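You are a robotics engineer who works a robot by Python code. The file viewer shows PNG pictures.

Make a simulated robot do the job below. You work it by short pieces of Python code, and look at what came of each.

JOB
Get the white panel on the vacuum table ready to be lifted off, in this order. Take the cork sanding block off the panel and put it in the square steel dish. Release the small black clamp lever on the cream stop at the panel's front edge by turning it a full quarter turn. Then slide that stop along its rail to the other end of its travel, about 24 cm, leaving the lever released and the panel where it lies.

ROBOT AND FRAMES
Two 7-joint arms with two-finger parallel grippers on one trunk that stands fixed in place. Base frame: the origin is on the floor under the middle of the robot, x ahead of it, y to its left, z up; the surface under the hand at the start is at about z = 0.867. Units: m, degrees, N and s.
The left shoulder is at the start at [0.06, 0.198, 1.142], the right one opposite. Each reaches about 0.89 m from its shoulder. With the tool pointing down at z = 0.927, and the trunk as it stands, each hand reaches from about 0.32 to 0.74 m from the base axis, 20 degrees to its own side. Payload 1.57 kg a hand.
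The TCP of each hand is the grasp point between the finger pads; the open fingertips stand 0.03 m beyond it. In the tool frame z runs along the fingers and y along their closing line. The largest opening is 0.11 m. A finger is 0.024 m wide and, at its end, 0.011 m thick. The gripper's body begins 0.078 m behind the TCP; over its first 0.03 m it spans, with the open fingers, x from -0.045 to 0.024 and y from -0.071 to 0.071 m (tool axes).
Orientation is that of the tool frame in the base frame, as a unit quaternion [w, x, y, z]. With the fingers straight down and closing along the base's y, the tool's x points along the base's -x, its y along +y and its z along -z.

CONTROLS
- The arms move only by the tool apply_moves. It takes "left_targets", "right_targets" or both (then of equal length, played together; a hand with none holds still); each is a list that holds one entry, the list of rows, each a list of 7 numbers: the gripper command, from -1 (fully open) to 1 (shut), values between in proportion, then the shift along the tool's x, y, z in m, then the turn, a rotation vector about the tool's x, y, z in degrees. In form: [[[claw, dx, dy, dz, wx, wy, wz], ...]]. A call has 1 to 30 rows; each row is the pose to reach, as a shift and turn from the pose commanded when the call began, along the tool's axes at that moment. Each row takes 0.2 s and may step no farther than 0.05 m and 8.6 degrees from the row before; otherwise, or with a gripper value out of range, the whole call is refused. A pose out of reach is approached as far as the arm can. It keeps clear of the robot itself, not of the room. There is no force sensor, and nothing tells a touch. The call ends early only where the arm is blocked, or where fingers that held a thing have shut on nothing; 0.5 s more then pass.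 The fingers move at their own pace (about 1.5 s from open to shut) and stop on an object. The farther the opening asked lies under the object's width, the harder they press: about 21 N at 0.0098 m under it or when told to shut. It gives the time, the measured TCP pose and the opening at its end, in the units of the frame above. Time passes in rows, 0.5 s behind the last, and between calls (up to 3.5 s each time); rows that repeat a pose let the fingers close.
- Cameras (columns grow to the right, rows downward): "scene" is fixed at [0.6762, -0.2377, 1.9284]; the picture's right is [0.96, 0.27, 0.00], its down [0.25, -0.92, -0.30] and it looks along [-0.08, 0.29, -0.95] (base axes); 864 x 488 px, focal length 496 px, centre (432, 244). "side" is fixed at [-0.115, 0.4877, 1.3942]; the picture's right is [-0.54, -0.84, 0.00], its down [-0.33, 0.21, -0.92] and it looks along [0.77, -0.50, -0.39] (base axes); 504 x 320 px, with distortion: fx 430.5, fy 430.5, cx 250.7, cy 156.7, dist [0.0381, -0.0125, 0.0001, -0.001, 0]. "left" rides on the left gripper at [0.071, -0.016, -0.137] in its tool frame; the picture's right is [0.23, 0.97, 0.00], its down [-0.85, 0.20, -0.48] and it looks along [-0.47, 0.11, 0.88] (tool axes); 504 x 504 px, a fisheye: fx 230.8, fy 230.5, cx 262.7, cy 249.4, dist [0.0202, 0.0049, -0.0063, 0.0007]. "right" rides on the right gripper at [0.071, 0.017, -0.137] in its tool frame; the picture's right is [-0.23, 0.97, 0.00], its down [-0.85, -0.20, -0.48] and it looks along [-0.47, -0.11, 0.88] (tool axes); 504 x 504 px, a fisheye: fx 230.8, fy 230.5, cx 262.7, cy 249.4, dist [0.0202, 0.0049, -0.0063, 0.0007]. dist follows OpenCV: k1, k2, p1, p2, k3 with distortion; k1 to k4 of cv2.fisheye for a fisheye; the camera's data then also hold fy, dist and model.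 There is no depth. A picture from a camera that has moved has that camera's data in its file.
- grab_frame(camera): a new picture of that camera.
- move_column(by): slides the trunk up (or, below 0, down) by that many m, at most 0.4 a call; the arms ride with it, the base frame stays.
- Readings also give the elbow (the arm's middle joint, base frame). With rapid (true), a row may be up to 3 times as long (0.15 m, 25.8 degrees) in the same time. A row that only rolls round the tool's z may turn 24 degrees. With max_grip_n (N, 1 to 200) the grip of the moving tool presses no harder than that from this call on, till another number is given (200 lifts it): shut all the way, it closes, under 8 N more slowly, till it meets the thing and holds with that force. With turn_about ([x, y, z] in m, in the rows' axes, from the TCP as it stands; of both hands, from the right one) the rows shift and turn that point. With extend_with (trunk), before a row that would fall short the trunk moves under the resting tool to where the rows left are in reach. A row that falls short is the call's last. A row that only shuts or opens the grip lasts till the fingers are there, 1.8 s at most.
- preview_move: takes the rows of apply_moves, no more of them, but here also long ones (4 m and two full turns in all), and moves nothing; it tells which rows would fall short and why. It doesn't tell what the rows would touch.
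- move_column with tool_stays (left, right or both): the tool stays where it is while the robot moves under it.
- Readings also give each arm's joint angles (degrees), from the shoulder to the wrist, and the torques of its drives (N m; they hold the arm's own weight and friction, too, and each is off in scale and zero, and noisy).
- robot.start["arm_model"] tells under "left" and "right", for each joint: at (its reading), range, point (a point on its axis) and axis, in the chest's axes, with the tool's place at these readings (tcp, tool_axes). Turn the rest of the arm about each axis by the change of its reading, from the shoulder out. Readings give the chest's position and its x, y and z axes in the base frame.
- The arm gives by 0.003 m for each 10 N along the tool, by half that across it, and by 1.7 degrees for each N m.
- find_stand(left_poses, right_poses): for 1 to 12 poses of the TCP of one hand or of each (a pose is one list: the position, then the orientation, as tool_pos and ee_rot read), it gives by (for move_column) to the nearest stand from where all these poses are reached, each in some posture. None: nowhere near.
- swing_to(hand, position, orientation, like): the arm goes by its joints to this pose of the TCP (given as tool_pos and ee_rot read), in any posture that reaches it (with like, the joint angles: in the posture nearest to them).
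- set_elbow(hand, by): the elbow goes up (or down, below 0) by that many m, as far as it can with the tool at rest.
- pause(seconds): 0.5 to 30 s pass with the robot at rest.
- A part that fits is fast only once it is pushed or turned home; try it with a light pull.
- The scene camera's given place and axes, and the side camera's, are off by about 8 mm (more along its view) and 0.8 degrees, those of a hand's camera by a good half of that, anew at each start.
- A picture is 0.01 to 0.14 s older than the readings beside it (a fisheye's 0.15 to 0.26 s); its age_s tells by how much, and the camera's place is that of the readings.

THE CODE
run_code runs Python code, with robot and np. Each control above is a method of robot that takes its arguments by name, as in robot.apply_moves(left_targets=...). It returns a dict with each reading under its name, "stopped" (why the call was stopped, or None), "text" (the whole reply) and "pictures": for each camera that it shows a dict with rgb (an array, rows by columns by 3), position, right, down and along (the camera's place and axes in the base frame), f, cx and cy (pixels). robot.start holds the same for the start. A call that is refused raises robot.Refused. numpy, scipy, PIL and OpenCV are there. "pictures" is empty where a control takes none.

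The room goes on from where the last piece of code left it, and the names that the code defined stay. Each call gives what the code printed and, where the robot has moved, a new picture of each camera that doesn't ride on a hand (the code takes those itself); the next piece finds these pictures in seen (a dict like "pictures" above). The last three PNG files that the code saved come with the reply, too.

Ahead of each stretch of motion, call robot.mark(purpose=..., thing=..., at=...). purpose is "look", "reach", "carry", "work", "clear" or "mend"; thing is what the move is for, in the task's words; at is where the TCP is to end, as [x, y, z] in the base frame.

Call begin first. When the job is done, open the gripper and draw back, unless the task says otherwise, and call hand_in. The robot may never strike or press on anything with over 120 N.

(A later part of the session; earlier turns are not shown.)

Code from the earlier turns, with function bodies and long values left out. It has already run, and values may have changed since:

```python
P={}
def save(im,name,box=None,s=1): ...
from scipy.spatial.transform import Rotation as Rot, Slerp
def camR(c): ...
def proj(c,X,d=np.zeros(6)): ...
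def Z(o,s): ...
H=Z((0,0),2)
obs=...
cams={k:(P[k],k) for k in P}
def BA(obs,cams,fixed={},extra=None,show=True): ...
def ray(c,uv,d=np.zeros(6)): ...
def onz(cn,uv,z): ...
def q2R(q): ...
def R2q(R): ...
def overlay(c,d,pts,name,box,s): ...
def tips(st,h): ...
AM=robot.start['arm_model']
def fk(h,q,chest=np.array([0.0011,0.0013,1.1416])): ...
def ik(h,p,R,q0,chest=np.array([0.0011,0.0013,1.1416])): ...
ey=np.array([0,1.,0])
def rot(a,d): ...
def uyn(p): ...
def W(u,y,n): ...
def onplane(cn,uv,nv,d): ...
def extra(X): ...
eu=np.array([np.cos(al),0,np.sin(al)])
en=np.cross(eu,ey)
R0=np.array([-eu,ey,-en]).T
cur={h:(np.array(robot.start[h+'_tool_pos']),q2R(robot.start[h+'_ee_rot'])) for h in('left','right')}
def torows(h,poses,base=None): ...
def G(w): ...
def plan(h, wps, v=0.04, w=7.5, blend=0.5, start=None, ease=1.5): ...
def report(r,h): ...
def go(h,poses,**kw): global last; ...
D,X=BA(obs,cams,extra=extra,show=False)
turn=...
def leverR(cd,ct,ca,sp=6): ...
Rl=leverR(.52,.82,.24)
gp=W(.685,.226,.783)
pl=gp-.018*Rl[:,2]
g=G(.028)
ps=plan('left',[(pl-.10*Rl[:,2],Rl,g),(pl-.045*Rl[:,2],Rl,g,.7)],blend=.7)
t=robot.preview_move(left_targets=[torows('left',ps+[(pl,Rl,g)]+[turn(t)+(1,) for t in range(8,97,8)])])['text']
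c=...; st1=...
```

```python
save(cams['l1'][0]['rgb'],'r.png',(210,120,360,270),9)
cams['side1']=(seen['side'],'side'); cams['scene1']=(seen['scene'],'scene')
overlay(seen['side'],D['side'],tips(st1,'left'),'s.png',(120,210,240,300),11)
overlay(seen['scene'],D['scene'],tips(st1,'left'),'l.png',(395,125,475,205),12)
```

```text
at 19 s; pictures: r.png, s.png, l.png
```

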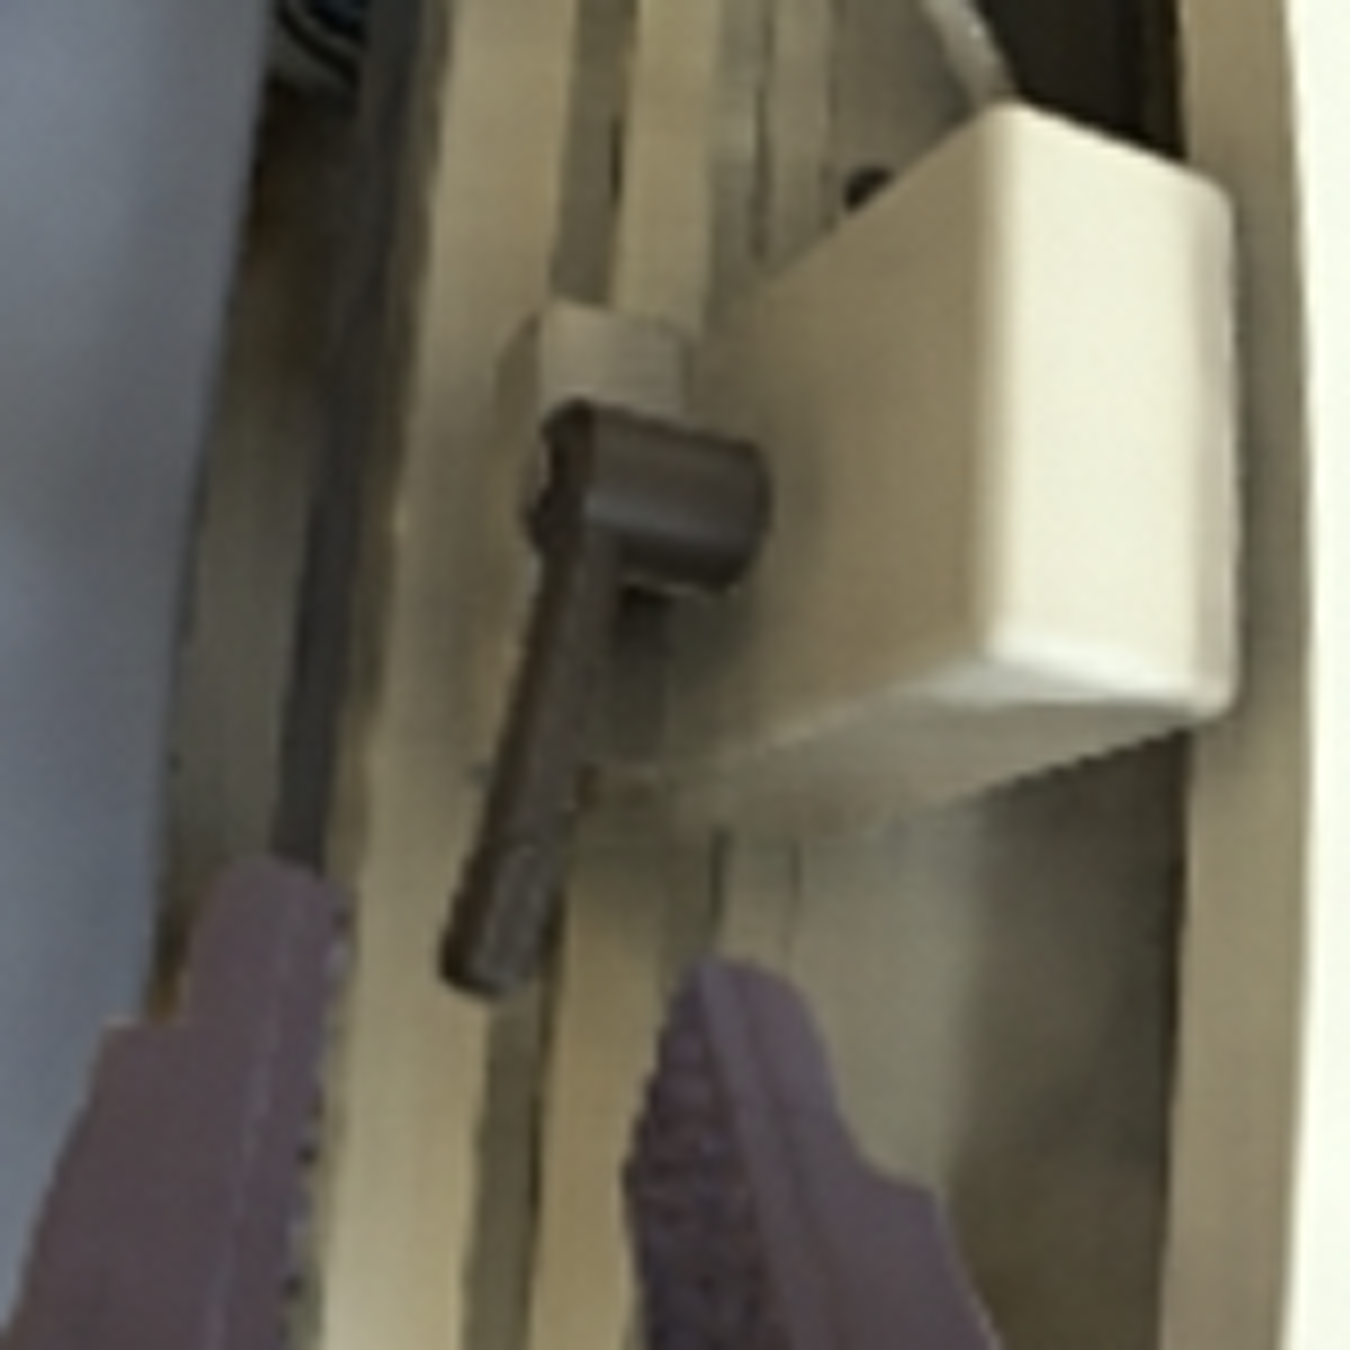

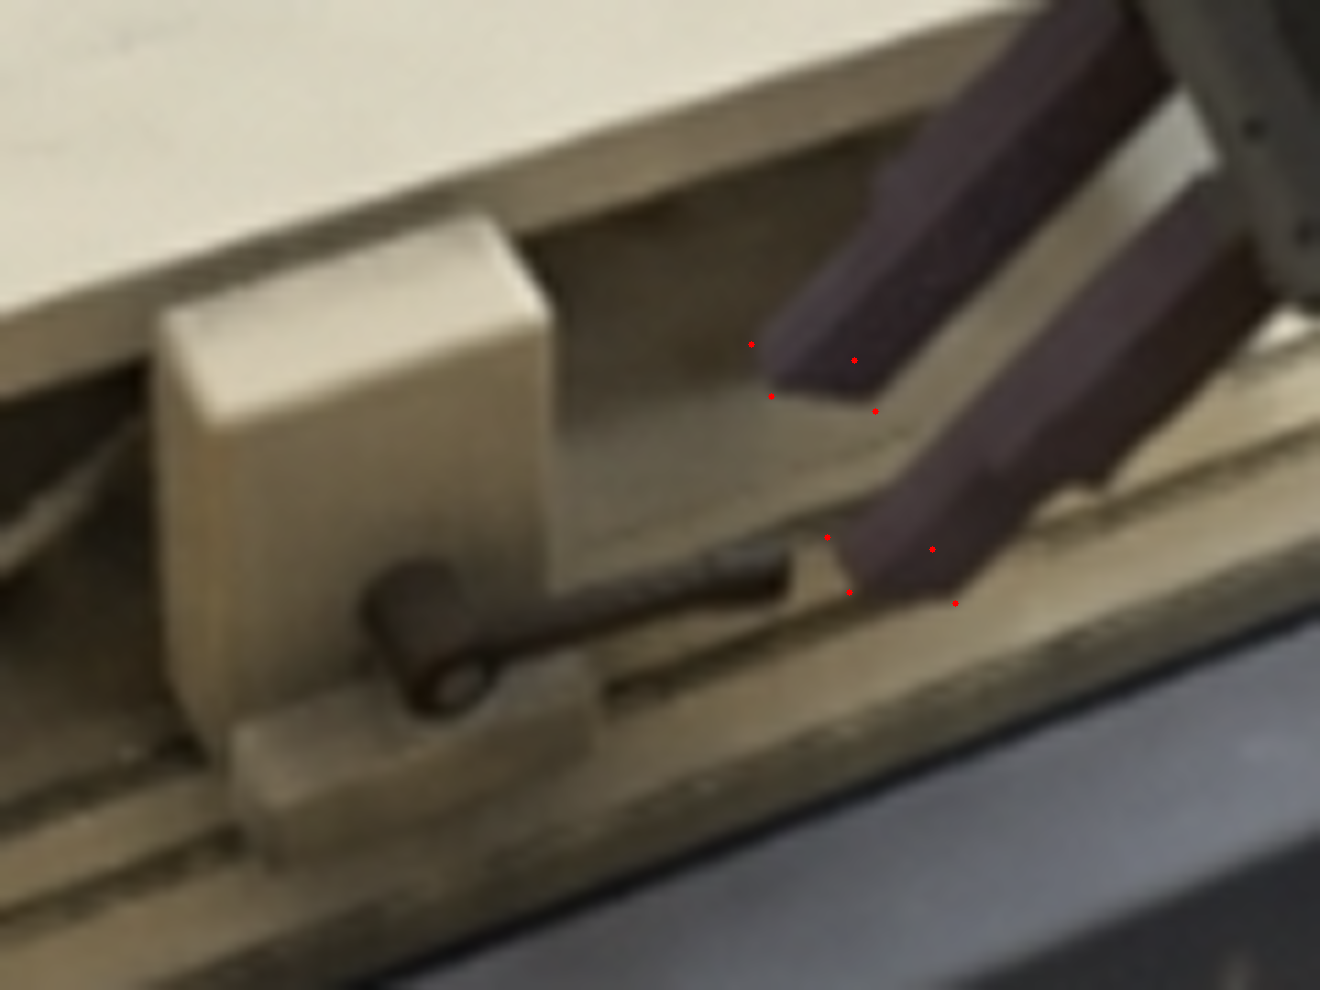

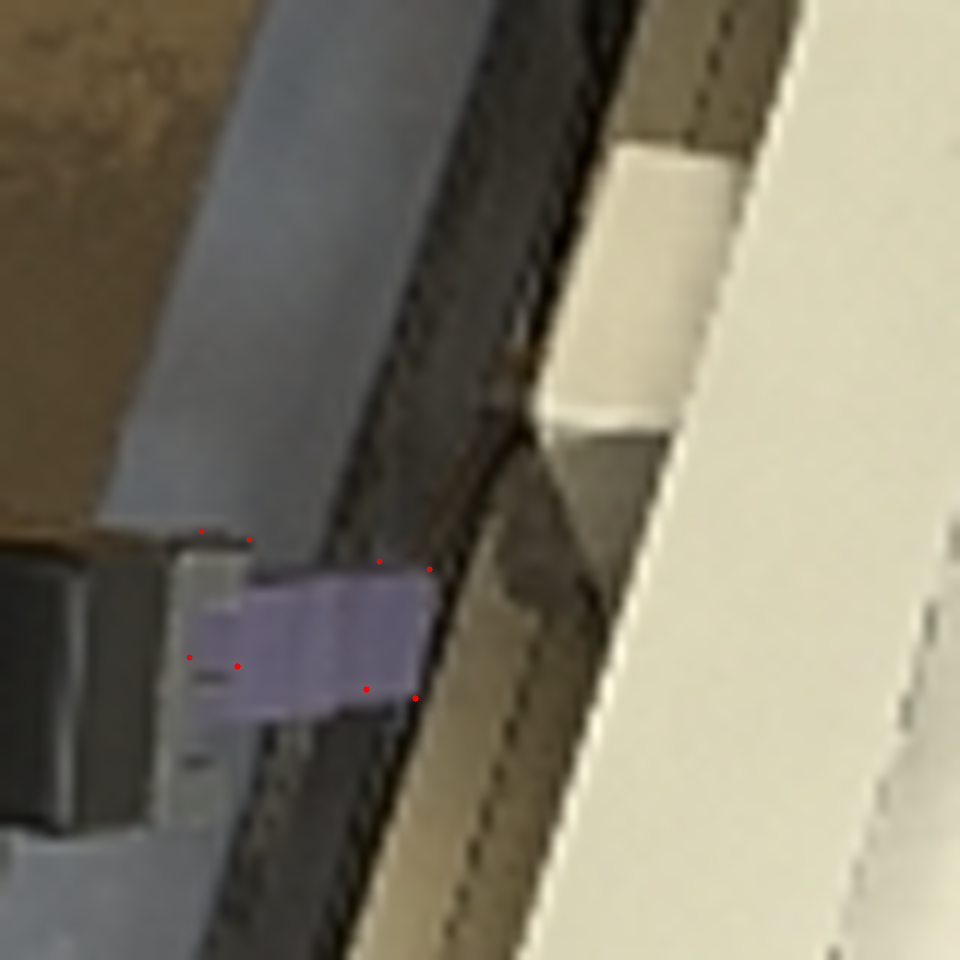

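```python
K=Z((210,120),9)
obs['sFL']['l1']=K(1005,102);obs['sBL']['l1']=K(1226,192);obs['sBR']['l1']=K(1232,708);obs['sFR']['l1']=K(990,660)
obs['tip']['l1']=K(482,975);obs['hub']['l1']=K(552,478)
pT=np.array(st1['left_tool_pos']);RT=q2R(st1['left_ee_rot'])
fixed={'f1':pT+RT@[.011,-.0146,.0295],'f2':pT+RT@[.011,.0146,.0295],'f3':pT+RT@[-.011,.0146,.0295]}
obs['f1']=dict(l1=K(345,885));obs['f2']=dict(l1=K(698,955),side1=Z((120,210),11)(774,390));obs['f3']=dict(l1=K(622,1180),side1=Z((120,210),11)(872,402))
for k in('hA','hB','pan'): obs[k].pop('r5',None)
D,X=BA(obs,cams,fixed=fixed,extra=extra,show=True)
for n in ('sFL','sFR','sBL','sBR','tip','hub','pan','hA','hB','hD'): print(n,uyn(X[n]).round(4))
print('hub base',uyn(onplane('l1',K(745,515),en,X['hub']@en)),'lever root',uyn(onplane('l1',K(578,570),en,X['hub']@en)))
print('gp in tool',RT.T@(X['tip']-pT),RT.T@(X['hub']-pT))
```

```text
scene [-4.2 -6.9 -1.9] [-0.17 -0.69 -0.3 ]
side [ 3.6  0.3 11.1] [ 0.39 -0.65  0.02]
left [-4.  -3.4  1. ] [0.2  0.38 0.19]
right [ 0.6 -0.5  1. ] [-0.08 -0.04  0.11]
sFL [0.5407 0.3027 0.9508] {'left': 0.3, 'right': 0.6, 'scene': 0.5, 'side': 0.2, 'r1': 0.1, 'l1': 0.4}
sFR [0.541  0.2447 0.9505] {'left': 0.3, 'right': 0.5, 'scene': 0.6, 'side': 0.6, 'r1': 0.3, 'l1': 0.4}
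sBR [0.5681 0.2458 0.9563] {'left': 0.2, 'right': 0.2, 'side': 0.3, 'l1': 0.2}
sBL [0.5677 0.3028 0.9563] {'left': 0.7, 'right': 0.6, 'side': 0.2, 'l1': 0.4}
pan [0.5686 0.01   0.9646] {'scene': 0.5, 'side': 0.9, 'right': 0.7, 'left': 0.3}
hA [ 0.5913 -0.1044  0.8757] {'scene': 0.2, 'side': 0.1, 'right': 0.1, 'left': 0.2}
hB [ 0.5919 -0.327   0.8758] {'scene': 0.2, 'side': 0.2, 'right': 0.1, 'left': 0.3}
hD [0.588  0.3432 0.8757] {'side': 0.3, 'left': 0.5}
tip [0.5199 0.2156 0.9016] {'left': 0.6, 'right': 0.5, 'side': 0.6, 'l1': 0.7}
hub [0.5252 0.2722 0.8984] {'left': 0.3, 'right': 0.8, 'side': 0.3, 'l1': 0.2}
b1 [0.6726 0.2561 1.0084] {'scene': 0.7, 'side': 0.1, 'r1': 0.6}
b2 [0.6728 0.1493 1.0082] {'scene': 0.4, 'side': 0.3, 'r1': 0.4}
b3 [0.7282 0.1508 1.0192] {'scene': 0.6, 'side': 0.2, 'r1': 0.2}
d1 [ 0.679  -0.1033  0.9303] {'scene': 0.1, 'side': 0.2}
d2 [ 0.6796 -0.2545  0.9304] {'scene': 0.1, 'side': 0.3}
d3 [ 0.8273 -0.2536  0.9596] {'scene': 0.1, 'side': 0.2}
d4 [ 0.8258 -0.1024  0.9596] {'scene': 0.2, 'side': 0.3}
pin [0.6222 0.0653 0.9774] {'scene': 0.1, 'side': 0.6, 'right': 0.4, 'r1': 0.0}
pfar [0.903  0.0668 1.0296] {'scene': 0.9, 'side': 0.4, 'r1': 0.5}
beamF [ 0.4546 -0.4282  0.867 ] {'scene': 0.4, 'right': 2.3, 'left': 1.7}
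beamB [ 0.4989 -0.4276  0.8677] {'scene': 0.3, 'right': 0.5, 'left': 0.4}
railF [ 0.5285 -0.3958  0.861 ] {'scene': 0.9, 'right': 0.7, 'left': 0.5}
b2b [0.6754 0.1503 0.9819] {'r1': 0.1, 'side': 0.1, 'scene': 0.3}
b3b [0.7343 0.1493 0.995 ] {'r1': 0.1, 'scene': 0.3}
f1 [0.4935 0.218  0.9243] {'l1': 1.0}
f2 [0.5202 0.215  0.9359] {'l1': 1.4, 'side1': 0.3}
f3 [0.523  0.1964 0.9246] {'l1': 0.6, 'side1': 0.5}
sFL [0.7122 0.3027 0.8302]
sFR [0.7124 0.2447 0.8298]
sBL [0.7397 0.3028 0.8304]
sBR [0.7402 0.2458 0.8303]
tip [0.6824 0.2156 0.7858]
hub [0.6869 0.2722 0.7817]
pan [0.7422 0.01   0.8384]
hA [ 0.7475 -0.1044  0.7468]
hB [ 0.7481 -0.327   0.7468]
hD [0.7442 0.3432 0.7474]
hub base [0.71013603 0.27299995 0.78172371] lever root [0.69073097 0.26212509 0.78172371]
gp in tool [-0.0060941   0.0007673   0.05579649] [ 0.03966605 -0.00151646  0.08960541]
at 19 s; pictures: none, as the robot has not moved
```

```python
cur['left']=(cur['left'][0]+W(-.0012,-.001,.0001),cur['left'][1])
hub=W(.687,.273,.7817); gp=W(.6846,.2268,.7835); pl=gp-.016*Rl[:,2]
g=G(.021)
robot.mark(purpose='reach',thing='black clamp lever',at=list(map(float,pl)))
ps=[(pl-d*Rl[:,2],Rl,g) for d in(.038,.024,.011,.003,0)]+[(pl,Rl,1)]
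r=go('left',ps)
c=robot.grab_frame(camera='left')['pictures']['left']; cams['l2']=(c,'left'); st2=last
overlay(c,D['left'],[X[k] for k in('sFL','sFR','sBL','sBR','tip','hub')],'r.png',(190,110,390,310),6)
c=robot.grab_frame(camera='side')['pictures']['side']
overlay(c,D['side'],tips(last,'left'),'s.png',(120,210,240,300),9)
```

```text
stopped None t 21.3 pos [0.519, 0.2186, 0.913] uyn [0.6837 0.2186 0.7972] err uyn mm [2.9 0.1 0.6] roterr [ 0.1  0.3 -0.7] w 0.0119
 q [1.0, 38.7, 15.6, 121.4, -95.5, 63.2, -2.4] tau [-3.75, -13.84, 3.4, -3.67, -0.39, 0.99, 0.39] chest [0.0006, -0.0003, 1.1418] elbow [0.281, 0.2672, 1.3525]
at 21 s; pictures: scene, side, r.png, s.png
```

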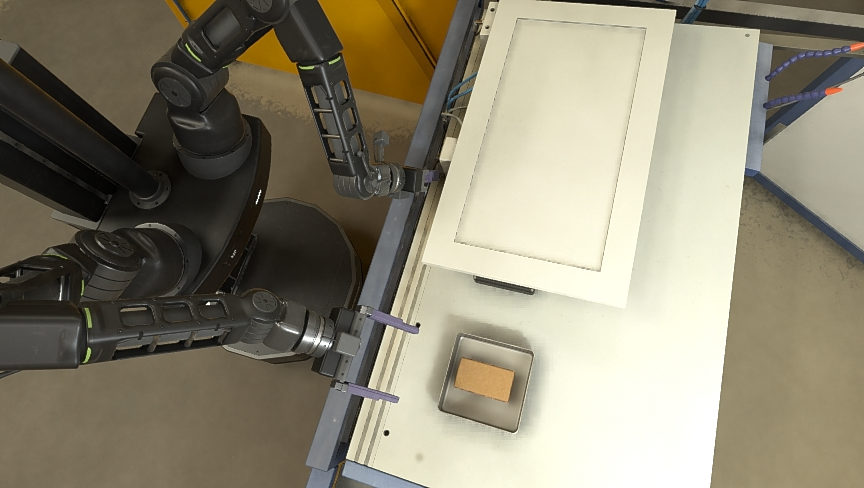

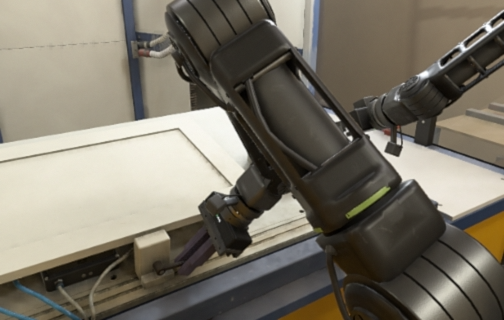

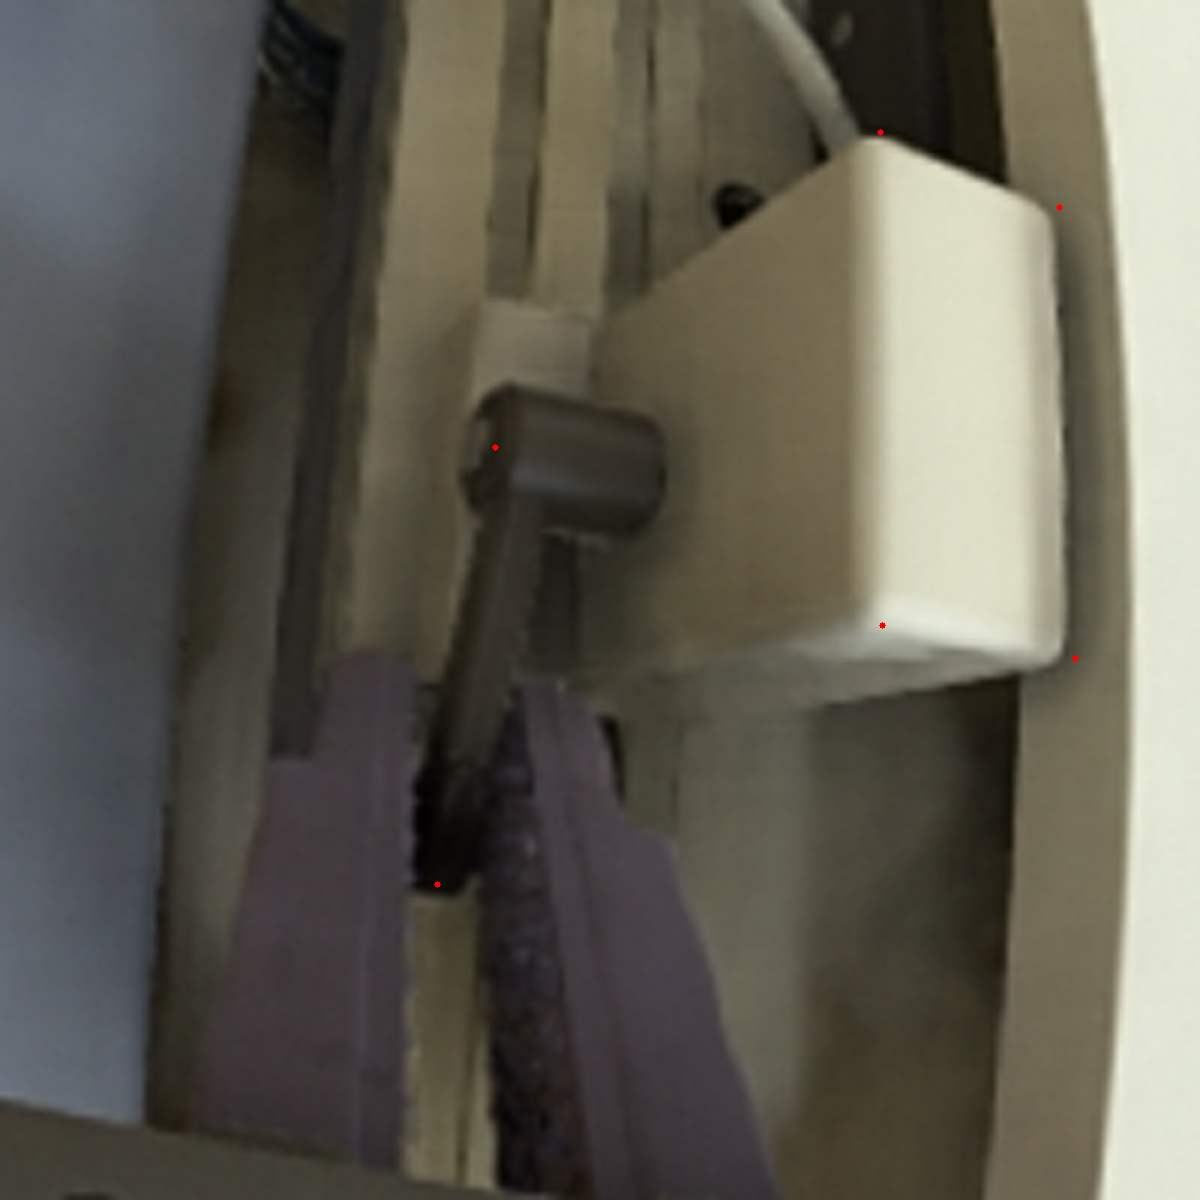

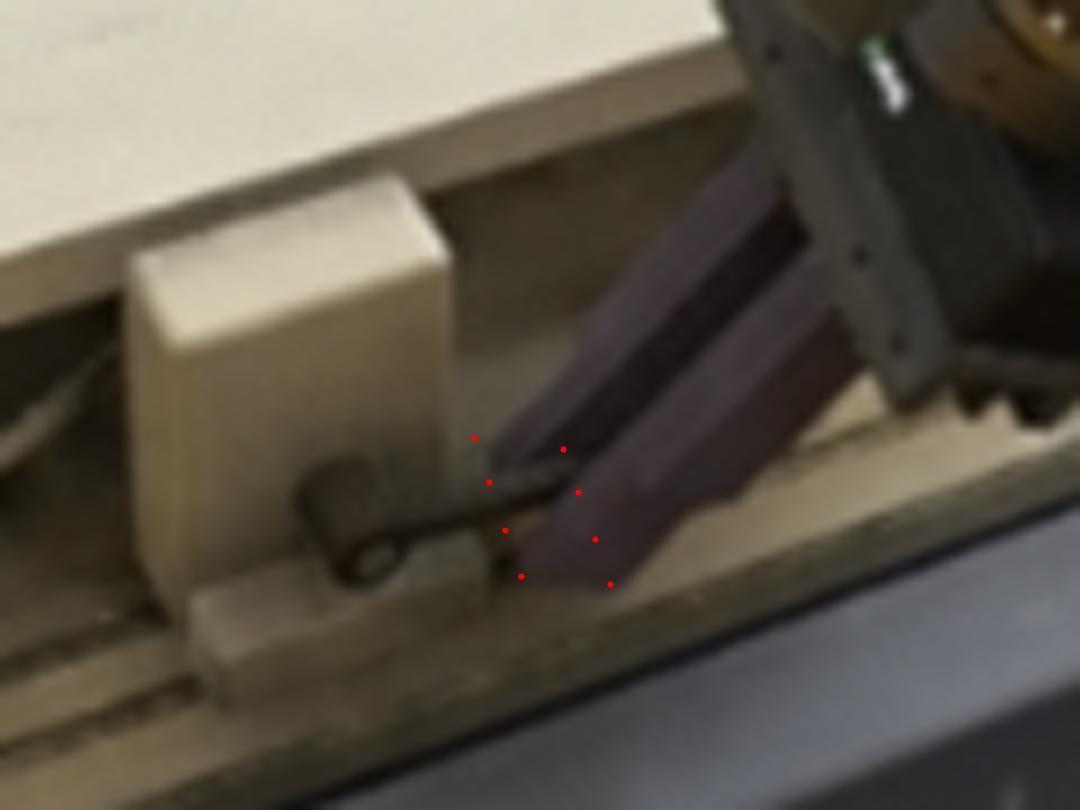

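```python
pl=pl+.001*eu
ths=[2,6,12,19,26,33,40,47,54,61,68,75,81,86,90,92]
ps=[turn(t)+(1,) for t in ths]
t=robot.preview_move(left_targets=[torows('left',ps)])['text']; print(t)
if t.startswith('every'):
    robot.mark(purpose='work',thing='black clamp lever',at=list(map(float,ps[-1][0])))
    r=go('left',ps)
    c=robot.grab_frame(camera='left')['pictures']['left']; cams['l3']=(c,'left'); st3=last
    tip90=hub+rot(-eu,90)@(X['tip']-hub)
    overlay(c,D['left'],[X[k] for k in('sFL','sFR','sBL','sBR','hub')]+[tip90],'r.png',(190,110,390,310),6)
    c=robot.grab_frame(camera='side')['pictures']['side']
    overlay(c,D['side'],[tip90,hub],'s.png',(90,200,240,300),8)
```

```text
every row is in reach
stopped None t 24.9 pos [0.5105, 0.29, 0.9521] uyn [0.6828 0.29   0.8372] err uyn mm [1.  0.2 1.5] roterr [ 0.2 -0.4 -0.8] w 0.0121
 q [85.2, 60.2, 67.1, 97.1, -9.4, 55.3, -118.6] tau [-3.09, -13.17, 7.84, -1.58, 1.18, -0.15, 0.56] chest [0.0007, 0.0009, 1.1405] elbow [0.1184, 0.5037, 1.1795]
at 25 s; pictures: scene, side, r.png, s.png
```

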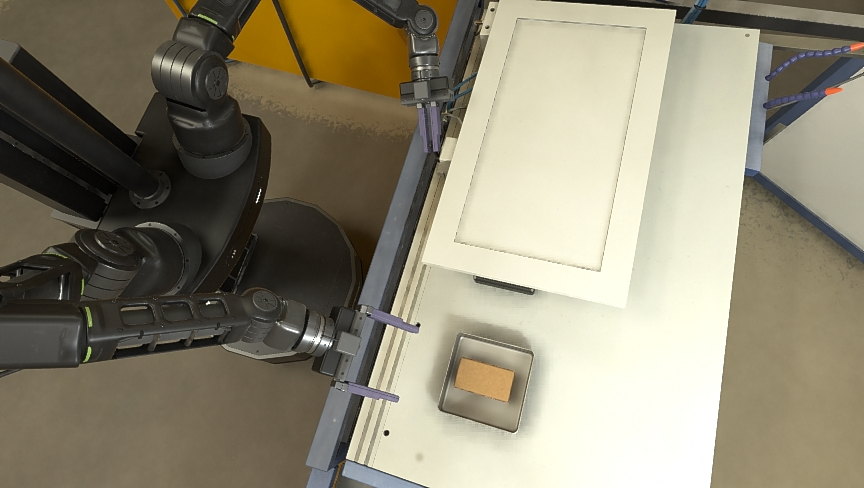

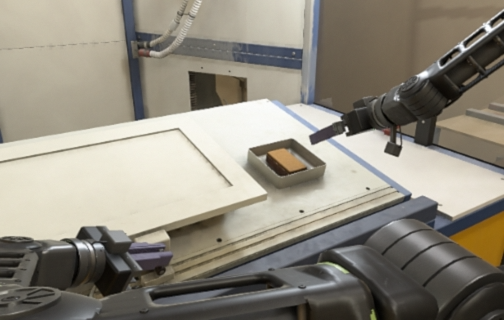

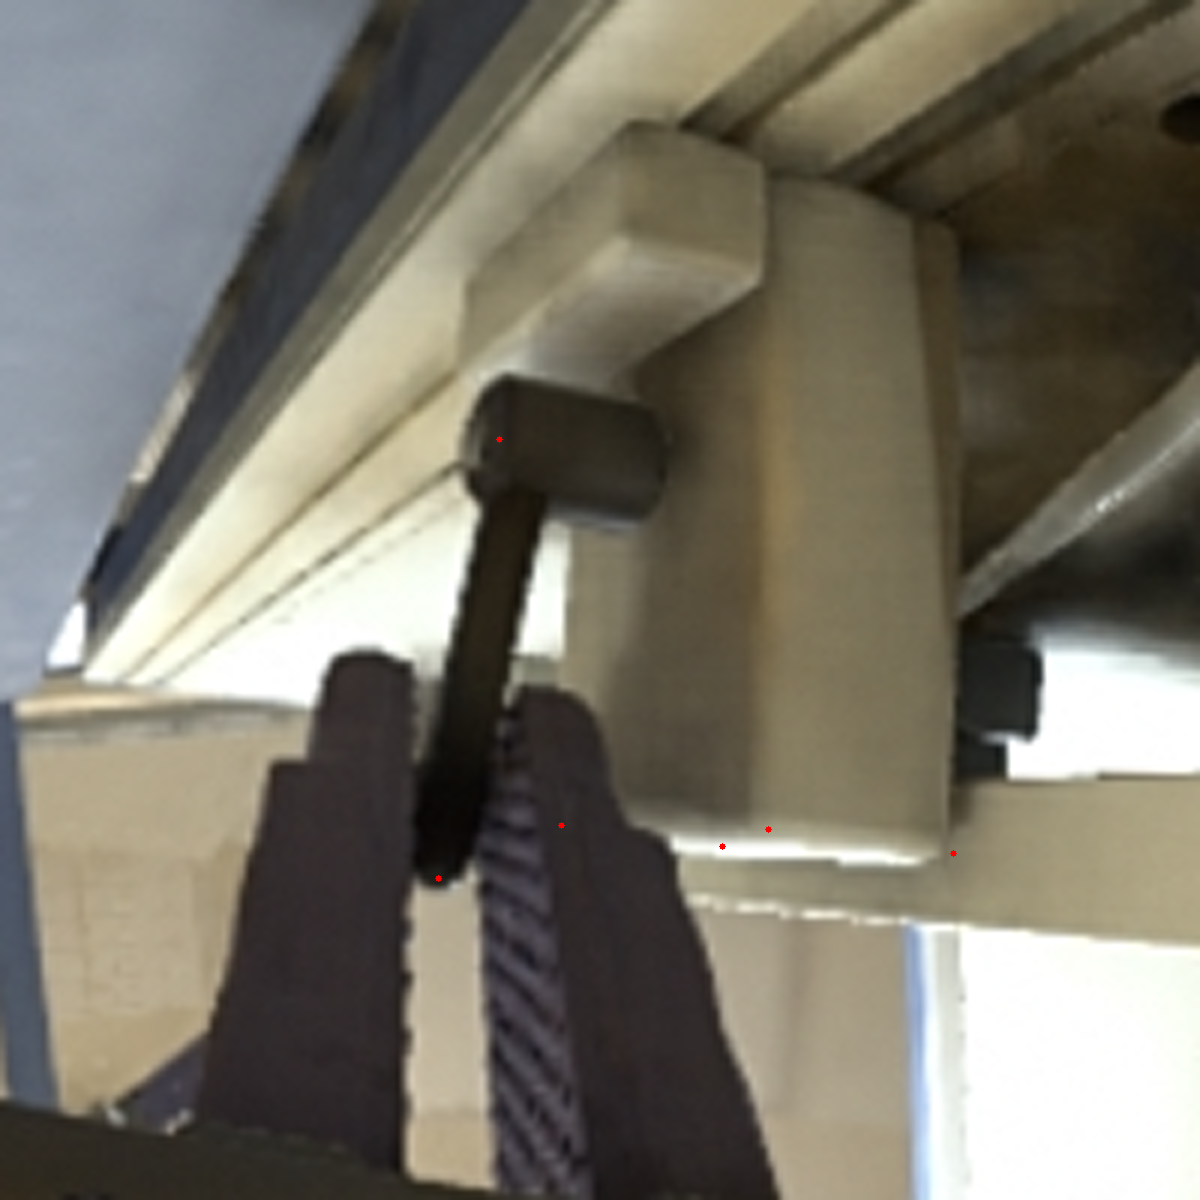

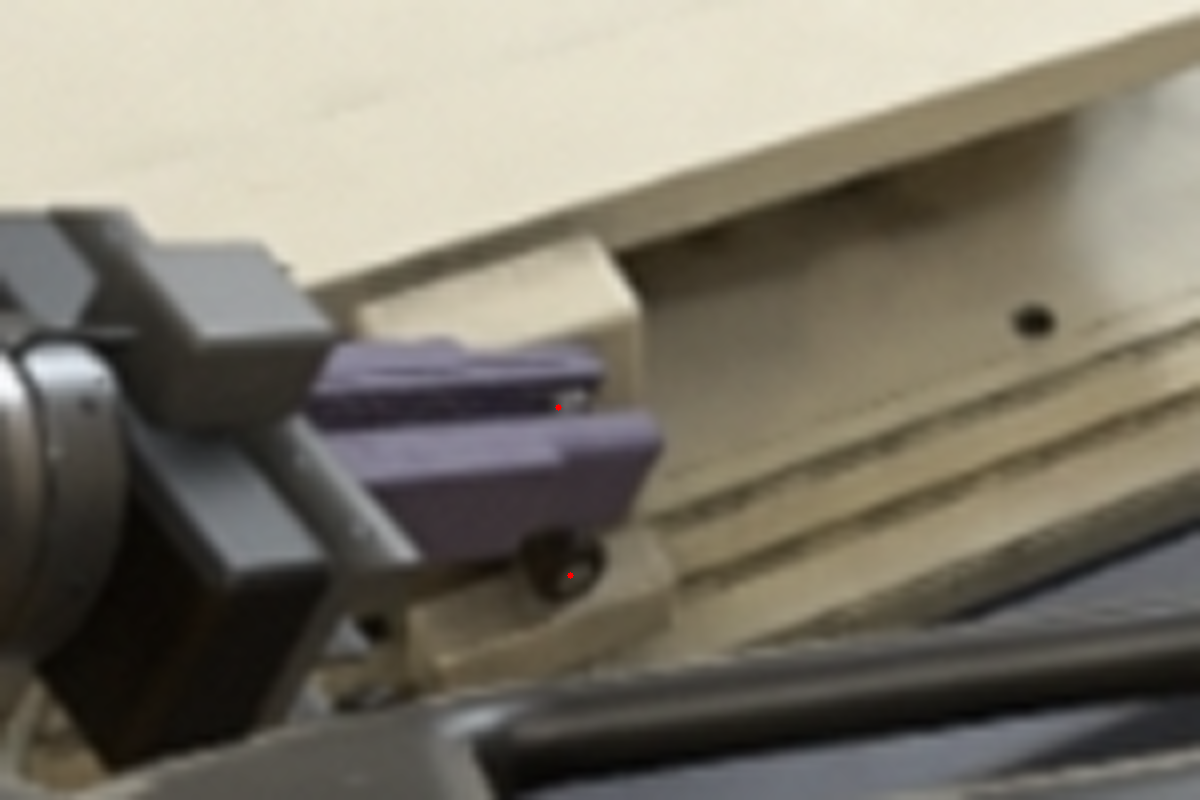

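```python
def avg(cn,n=6):
    cs=[robot.grab_frame(camera=cn)['pictures'][cn] for _ in range(n)]
    c=dict(cs[-1]); c['rgb']=np.mean([k['rgb'].astype(float) for k in cs],0).round().astype(np.uint8); return c
def gam(c,g=.6):
    c=dict(c); c['rgb']=(255*(c['rgb']/255.)**g).astype(np.uint8); return c
tip0=W(.6824,.2156,.7817)
pts=[hub+rot(-eu,a)@(tip0-hub) for a in(80,90,100)]
overlay(gam(avg('side')),D['side'],pts+[hub],'s.png',(135,228,185,282),18)
overlay(gam(avg('scene')),D['scene'],pts+[hub],'l.png',(418,128,462,172),20)
overlay(gam(P['side']),D['side'],[tip0,hub],'r.png',(145,245,205,285),18)
```

```text
at 25 s; pictures: s.png, l.png, r.png
```

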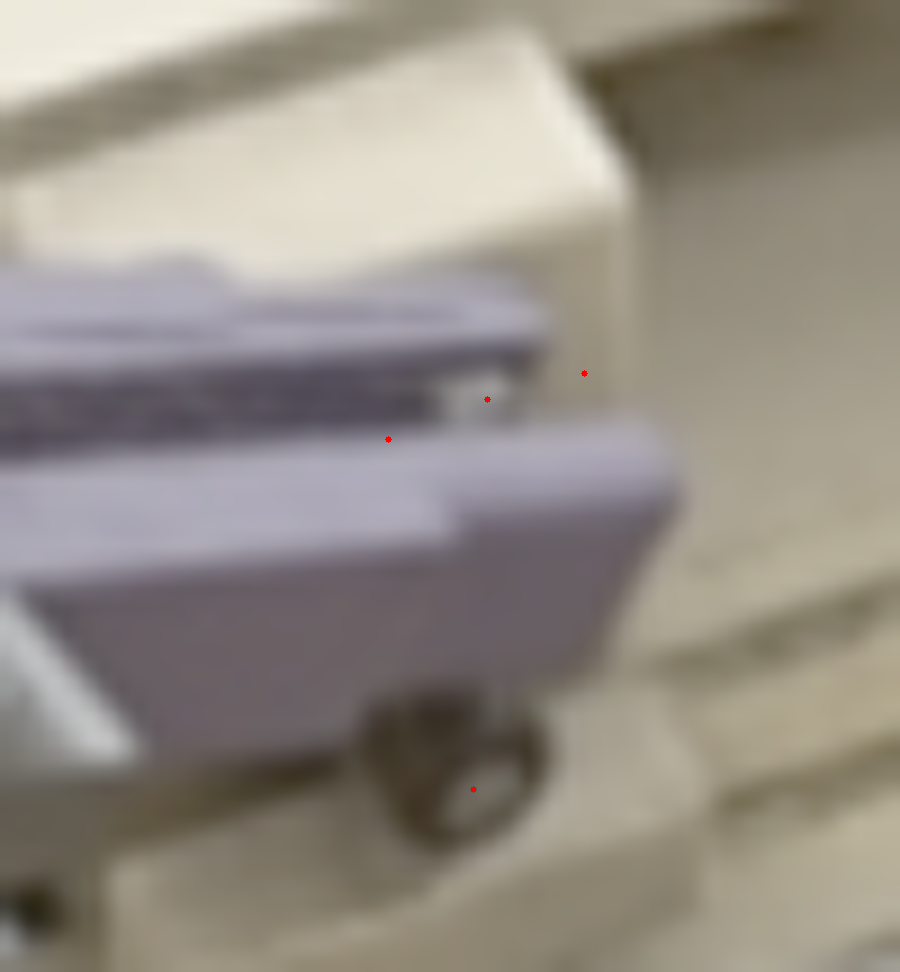

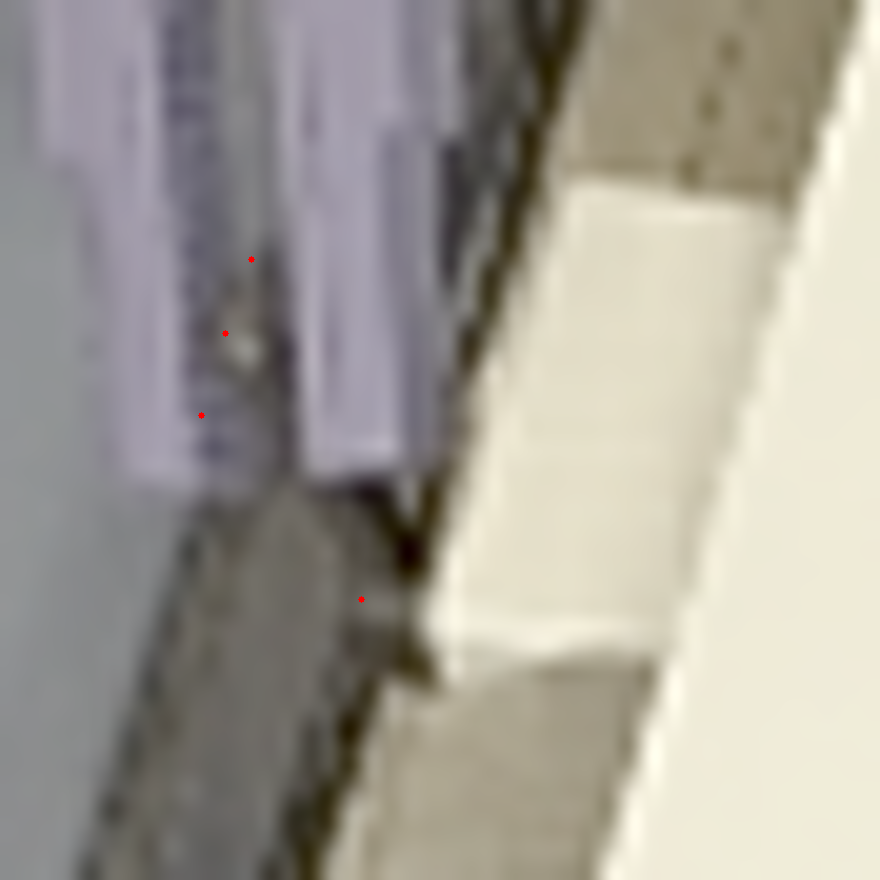

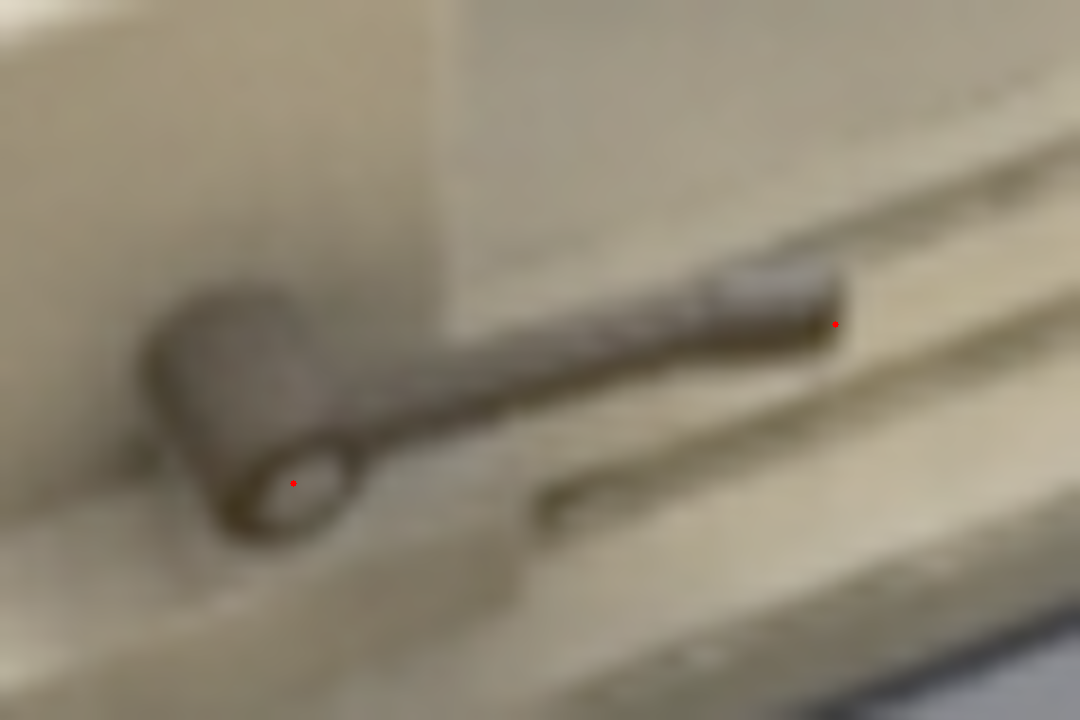

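```python
ps=[turn(95)+(1,)]
robot.mark(purpose='work',thing='black clamp lever',at=list(map(float,ps[-1][0])))
r=go('left',ps); st4=last
overlay(gam(avg('side')),D['side'],pts+[hub],'s.png',(135,228,185,282),18)
c=robot.grab_frame(camera='left')['pictures']['left']; cams['l4']=(c,'left')
overlay(gam(c),D['left'],[X[k] for k in('sFL','sFR','sBL','sBR','hub')],'r.png',(190,110,390,310),6)
def jac(h,q):
    p,R,_=fk(h,q); J=np.zeros((6,7))
    for i in range(7):
        qq=np.array(q,float); qq[i]+=.1; a,b,_=fk(h,qq); J[:,i]=np.r_[a-p,Rot.from_matrix(b@R.T).as_rotvec()]/np.radians(.1)
    return J
def dforce(a,b,h='left'):
    J=jac(h,b[h+'_joint angles']); dt=np.array(b[h+'_joint torques'])-a[h+'_joint torques']
    return uyn(np.linalg.lstsq(J[:3].T,dt,rcond=None)[0]).round(1)
print('force change uyn',dforce(st3,st4))
```

```text
stopped None t 25.4 pos [0.5104, 0.2888, 0.9526] uyn [0.6828 0.2888 0.8377] err uyn mm [ 1.  -3.8  3. ] roterr [ 0.4 -0.9 -0.6] w 0.0125
 q [85.3, 62.5, 67.1, 95.3, -8.6, 57.4, -119.7] tau [-1.0, -15.14, 8.15, -3.37, 0.93, -0.73, 0.45] chest [0.0002, -0.0012, 1.1411] elbow [0.1146, 0.5025, 1.1712]
force change uyn [-0.8  5.5  2.5]
at 25 s; pictures: scene, side, s.png, r.png
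```

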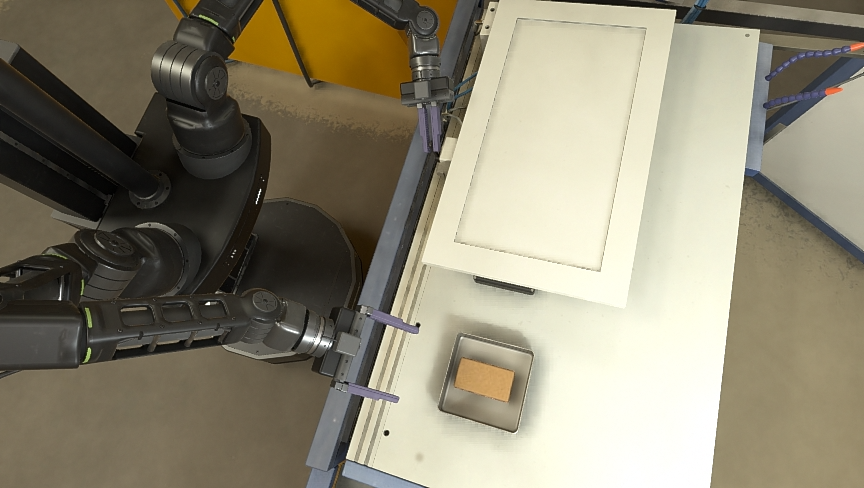

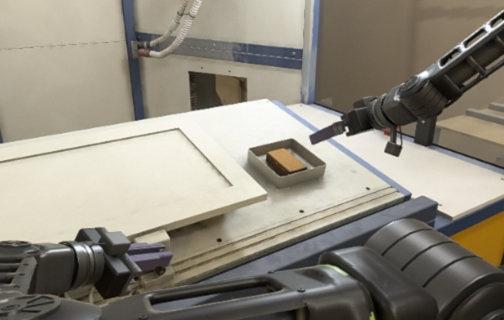

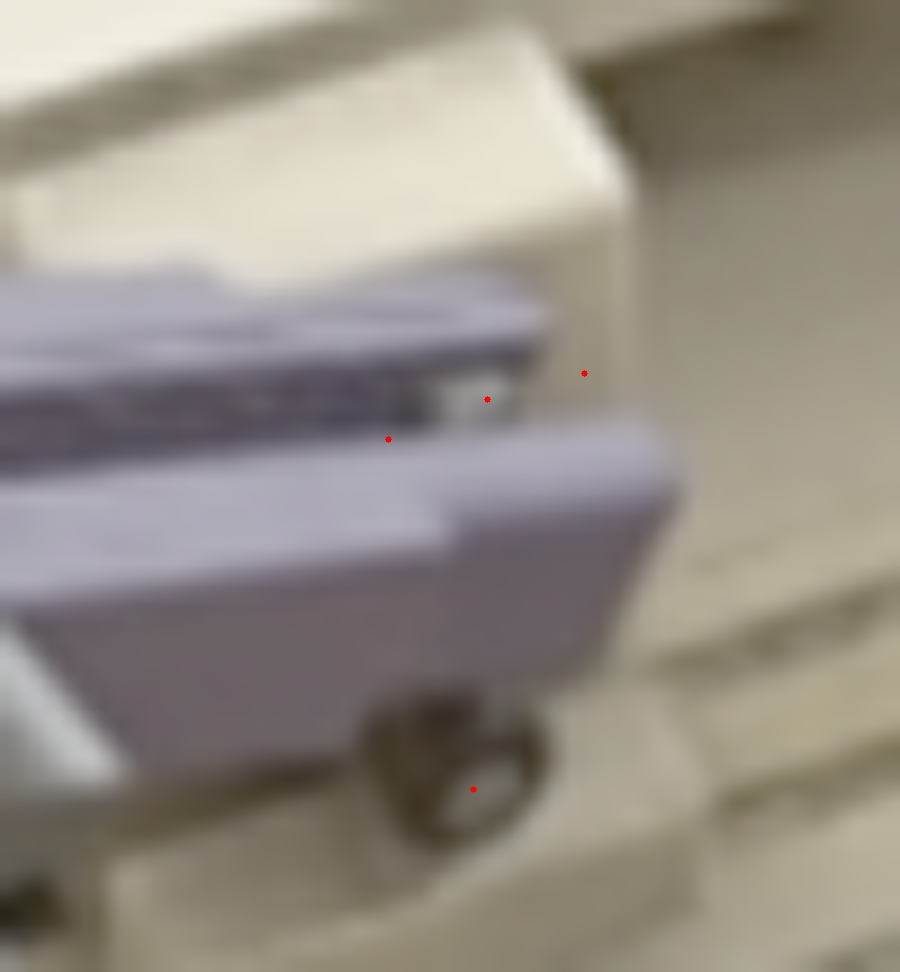

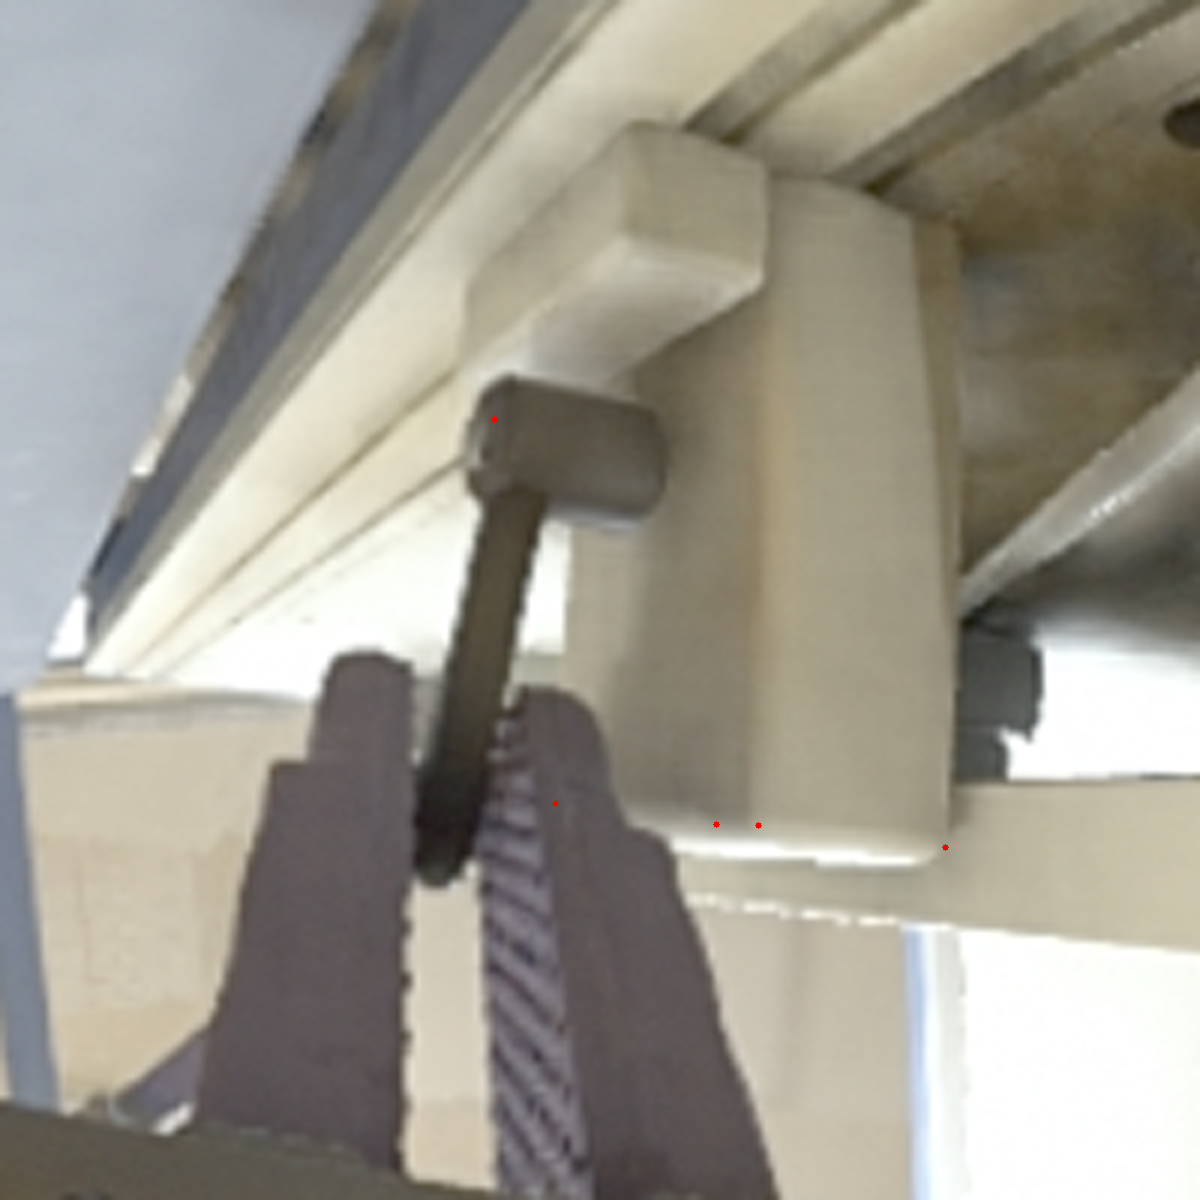

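```python
p9,R9=cur['left']; g=G(.022); go_=G(.09)
Rs=rot(ey,-13)@R0; pst=W(.7215,.2738,.800)-.02*Rs[:,2]; print(uyn(pst),uyn(Rs[:,2]))
Rm=Slerp([0,1],Rot.from_matrix([R9,Rs]))(.5).as_matrix()
wps=[(p9-.018*R9[:,2]+.028*en-.003*eu,R9,g,.45),(W(.686,.29,.905),Rm,G(.07)),(pst-.078*Rs[:,2],Rs,go_),(pst-.055*Rs[:,2],Rs,go_,.6)]
ps=[(p9,R9,g)]+plan('left',wps,start=(p9,R9,g),blend=.55); print(len(ps))
for p,R,gg in ps:
    w=(1-gg)*.055/2; T=np.array([uyn(p+R@[sx*.012,sy*(w+t),.03]) for sx in(-1,1) for sy in(-1,1) for t in(0,.011)])
    print(T.min(0).round(3),T.max(0).round(3))
t=robot.preview_move(left_targets=[torows('left',ps+[(pst,Rs,1),(pst-.25*ey,Rs,1)])])['text']; print(t)
if t.startswith('every'):
    robot.mark(purpose='clear',thing='black clamp lever',at=list(map(float,p9)))
    r=go('left',ps[:1])
    robot.mark(purpose='reach',thing='cream stop',at=list(map(float,pst)))
    r=go('left',ps[1:]); st5=last
    c=robot.grab_frame(camera='left')['pictures']['left']; cams['l5']=(c,'left')
    overlay(c,D['left'],[X[k] for k in('sFL','sFR','sBL','sBR','hub')]+pts,'r.png',(120,130,420,330),4)
    overlay(gam(avg('side')),D['side'],pts+[hub]+tips(last,'left'),'s.png',(100,195,220,300),9)
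```

```text
[0.71700098 0.2738     0.8194874 ] [ 0.22495105  0.         -0.97437006]
18
[0.667 0.256 0.809] [0.711 0.277 0.834]
[0.666 0.26  0.817] [0.709 0.281 0.842]
[0.663 0.266 0.831] [0.706 0.287 0.856]
[0.661 0.269 0.844] [0.706 0.292 0.868]
[0.659 0.266 0.851] [0.712 0.295 0.873]
[0.659 0.26  0.855] [0.719 0.298 0.876]
[0.659 0.255 0.858] [0.725 0.302 0.881]
[0.659 0.249 0.861] [0.73  0.306 0.885]
[0.66  0.242 0.865] [0.733 0.311 0.89 ]
[0.662 0.236 0.867] [0.735 0.316 0.893]
[0.666 0.232 0.867] [0.735 0.32  0.892]
[0.671 0.228 0.865] [0.734 0.323 0.888]
[0.676 0.225 0.864] [0.732 0.326 0.885]
[0.681 0.222 0.863] [0.729 0.328 0.88 ]
[0.686 0.22  0.863] [0.725 0.329 0.876]
[0.692 0.218 0.861] [0.721 0.33  0.87 ]
[0.697 0.218 0.851] [0.721 0.33  0.857]
[0.7   0.218 0.841] [0.723 0.33  0.847]
every row is in reach
stopped None t 26.7 pos [0.5109, 0.2913, 0.9526] uyn [0.6833 0.2913 0.8376] err uyn mm [ 1.5 -1.3  2.9] roterr [-0.4  0.   0.2] w 0.022
 q [85.1, 62.7, 66.9, 94.9, -8.0, 57.7, -119.0] tau [-2.98, -14.3, 8.7, -0.69, 1.08, 0.28, 0.06] chest [0.001, 0.0013, 1.1415] elbow [0.1169, 0.501, 1.1696]
stopped None t 31.5 pos [0.5251, 0.2747, 0.9935] uyn [0.705  0.2747 0.8751] err uyn mm [0.4 0.9 2. ] roterr [ 0.1  0.1 -0.1] w 0.0912
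 q [37.7, 13.6, 33.4, 121.0, -51.3, 29.6, 30.2] tau [-2.8, -10.6, 4.13, -5.75, -0.07, -0.29, 0.01] chest [0.0029, 0.0007, 1.1423] elbow [0.152, 0.3423, 1.3976]
at 31 s; pictures: scene, side, r.png, s.png
```

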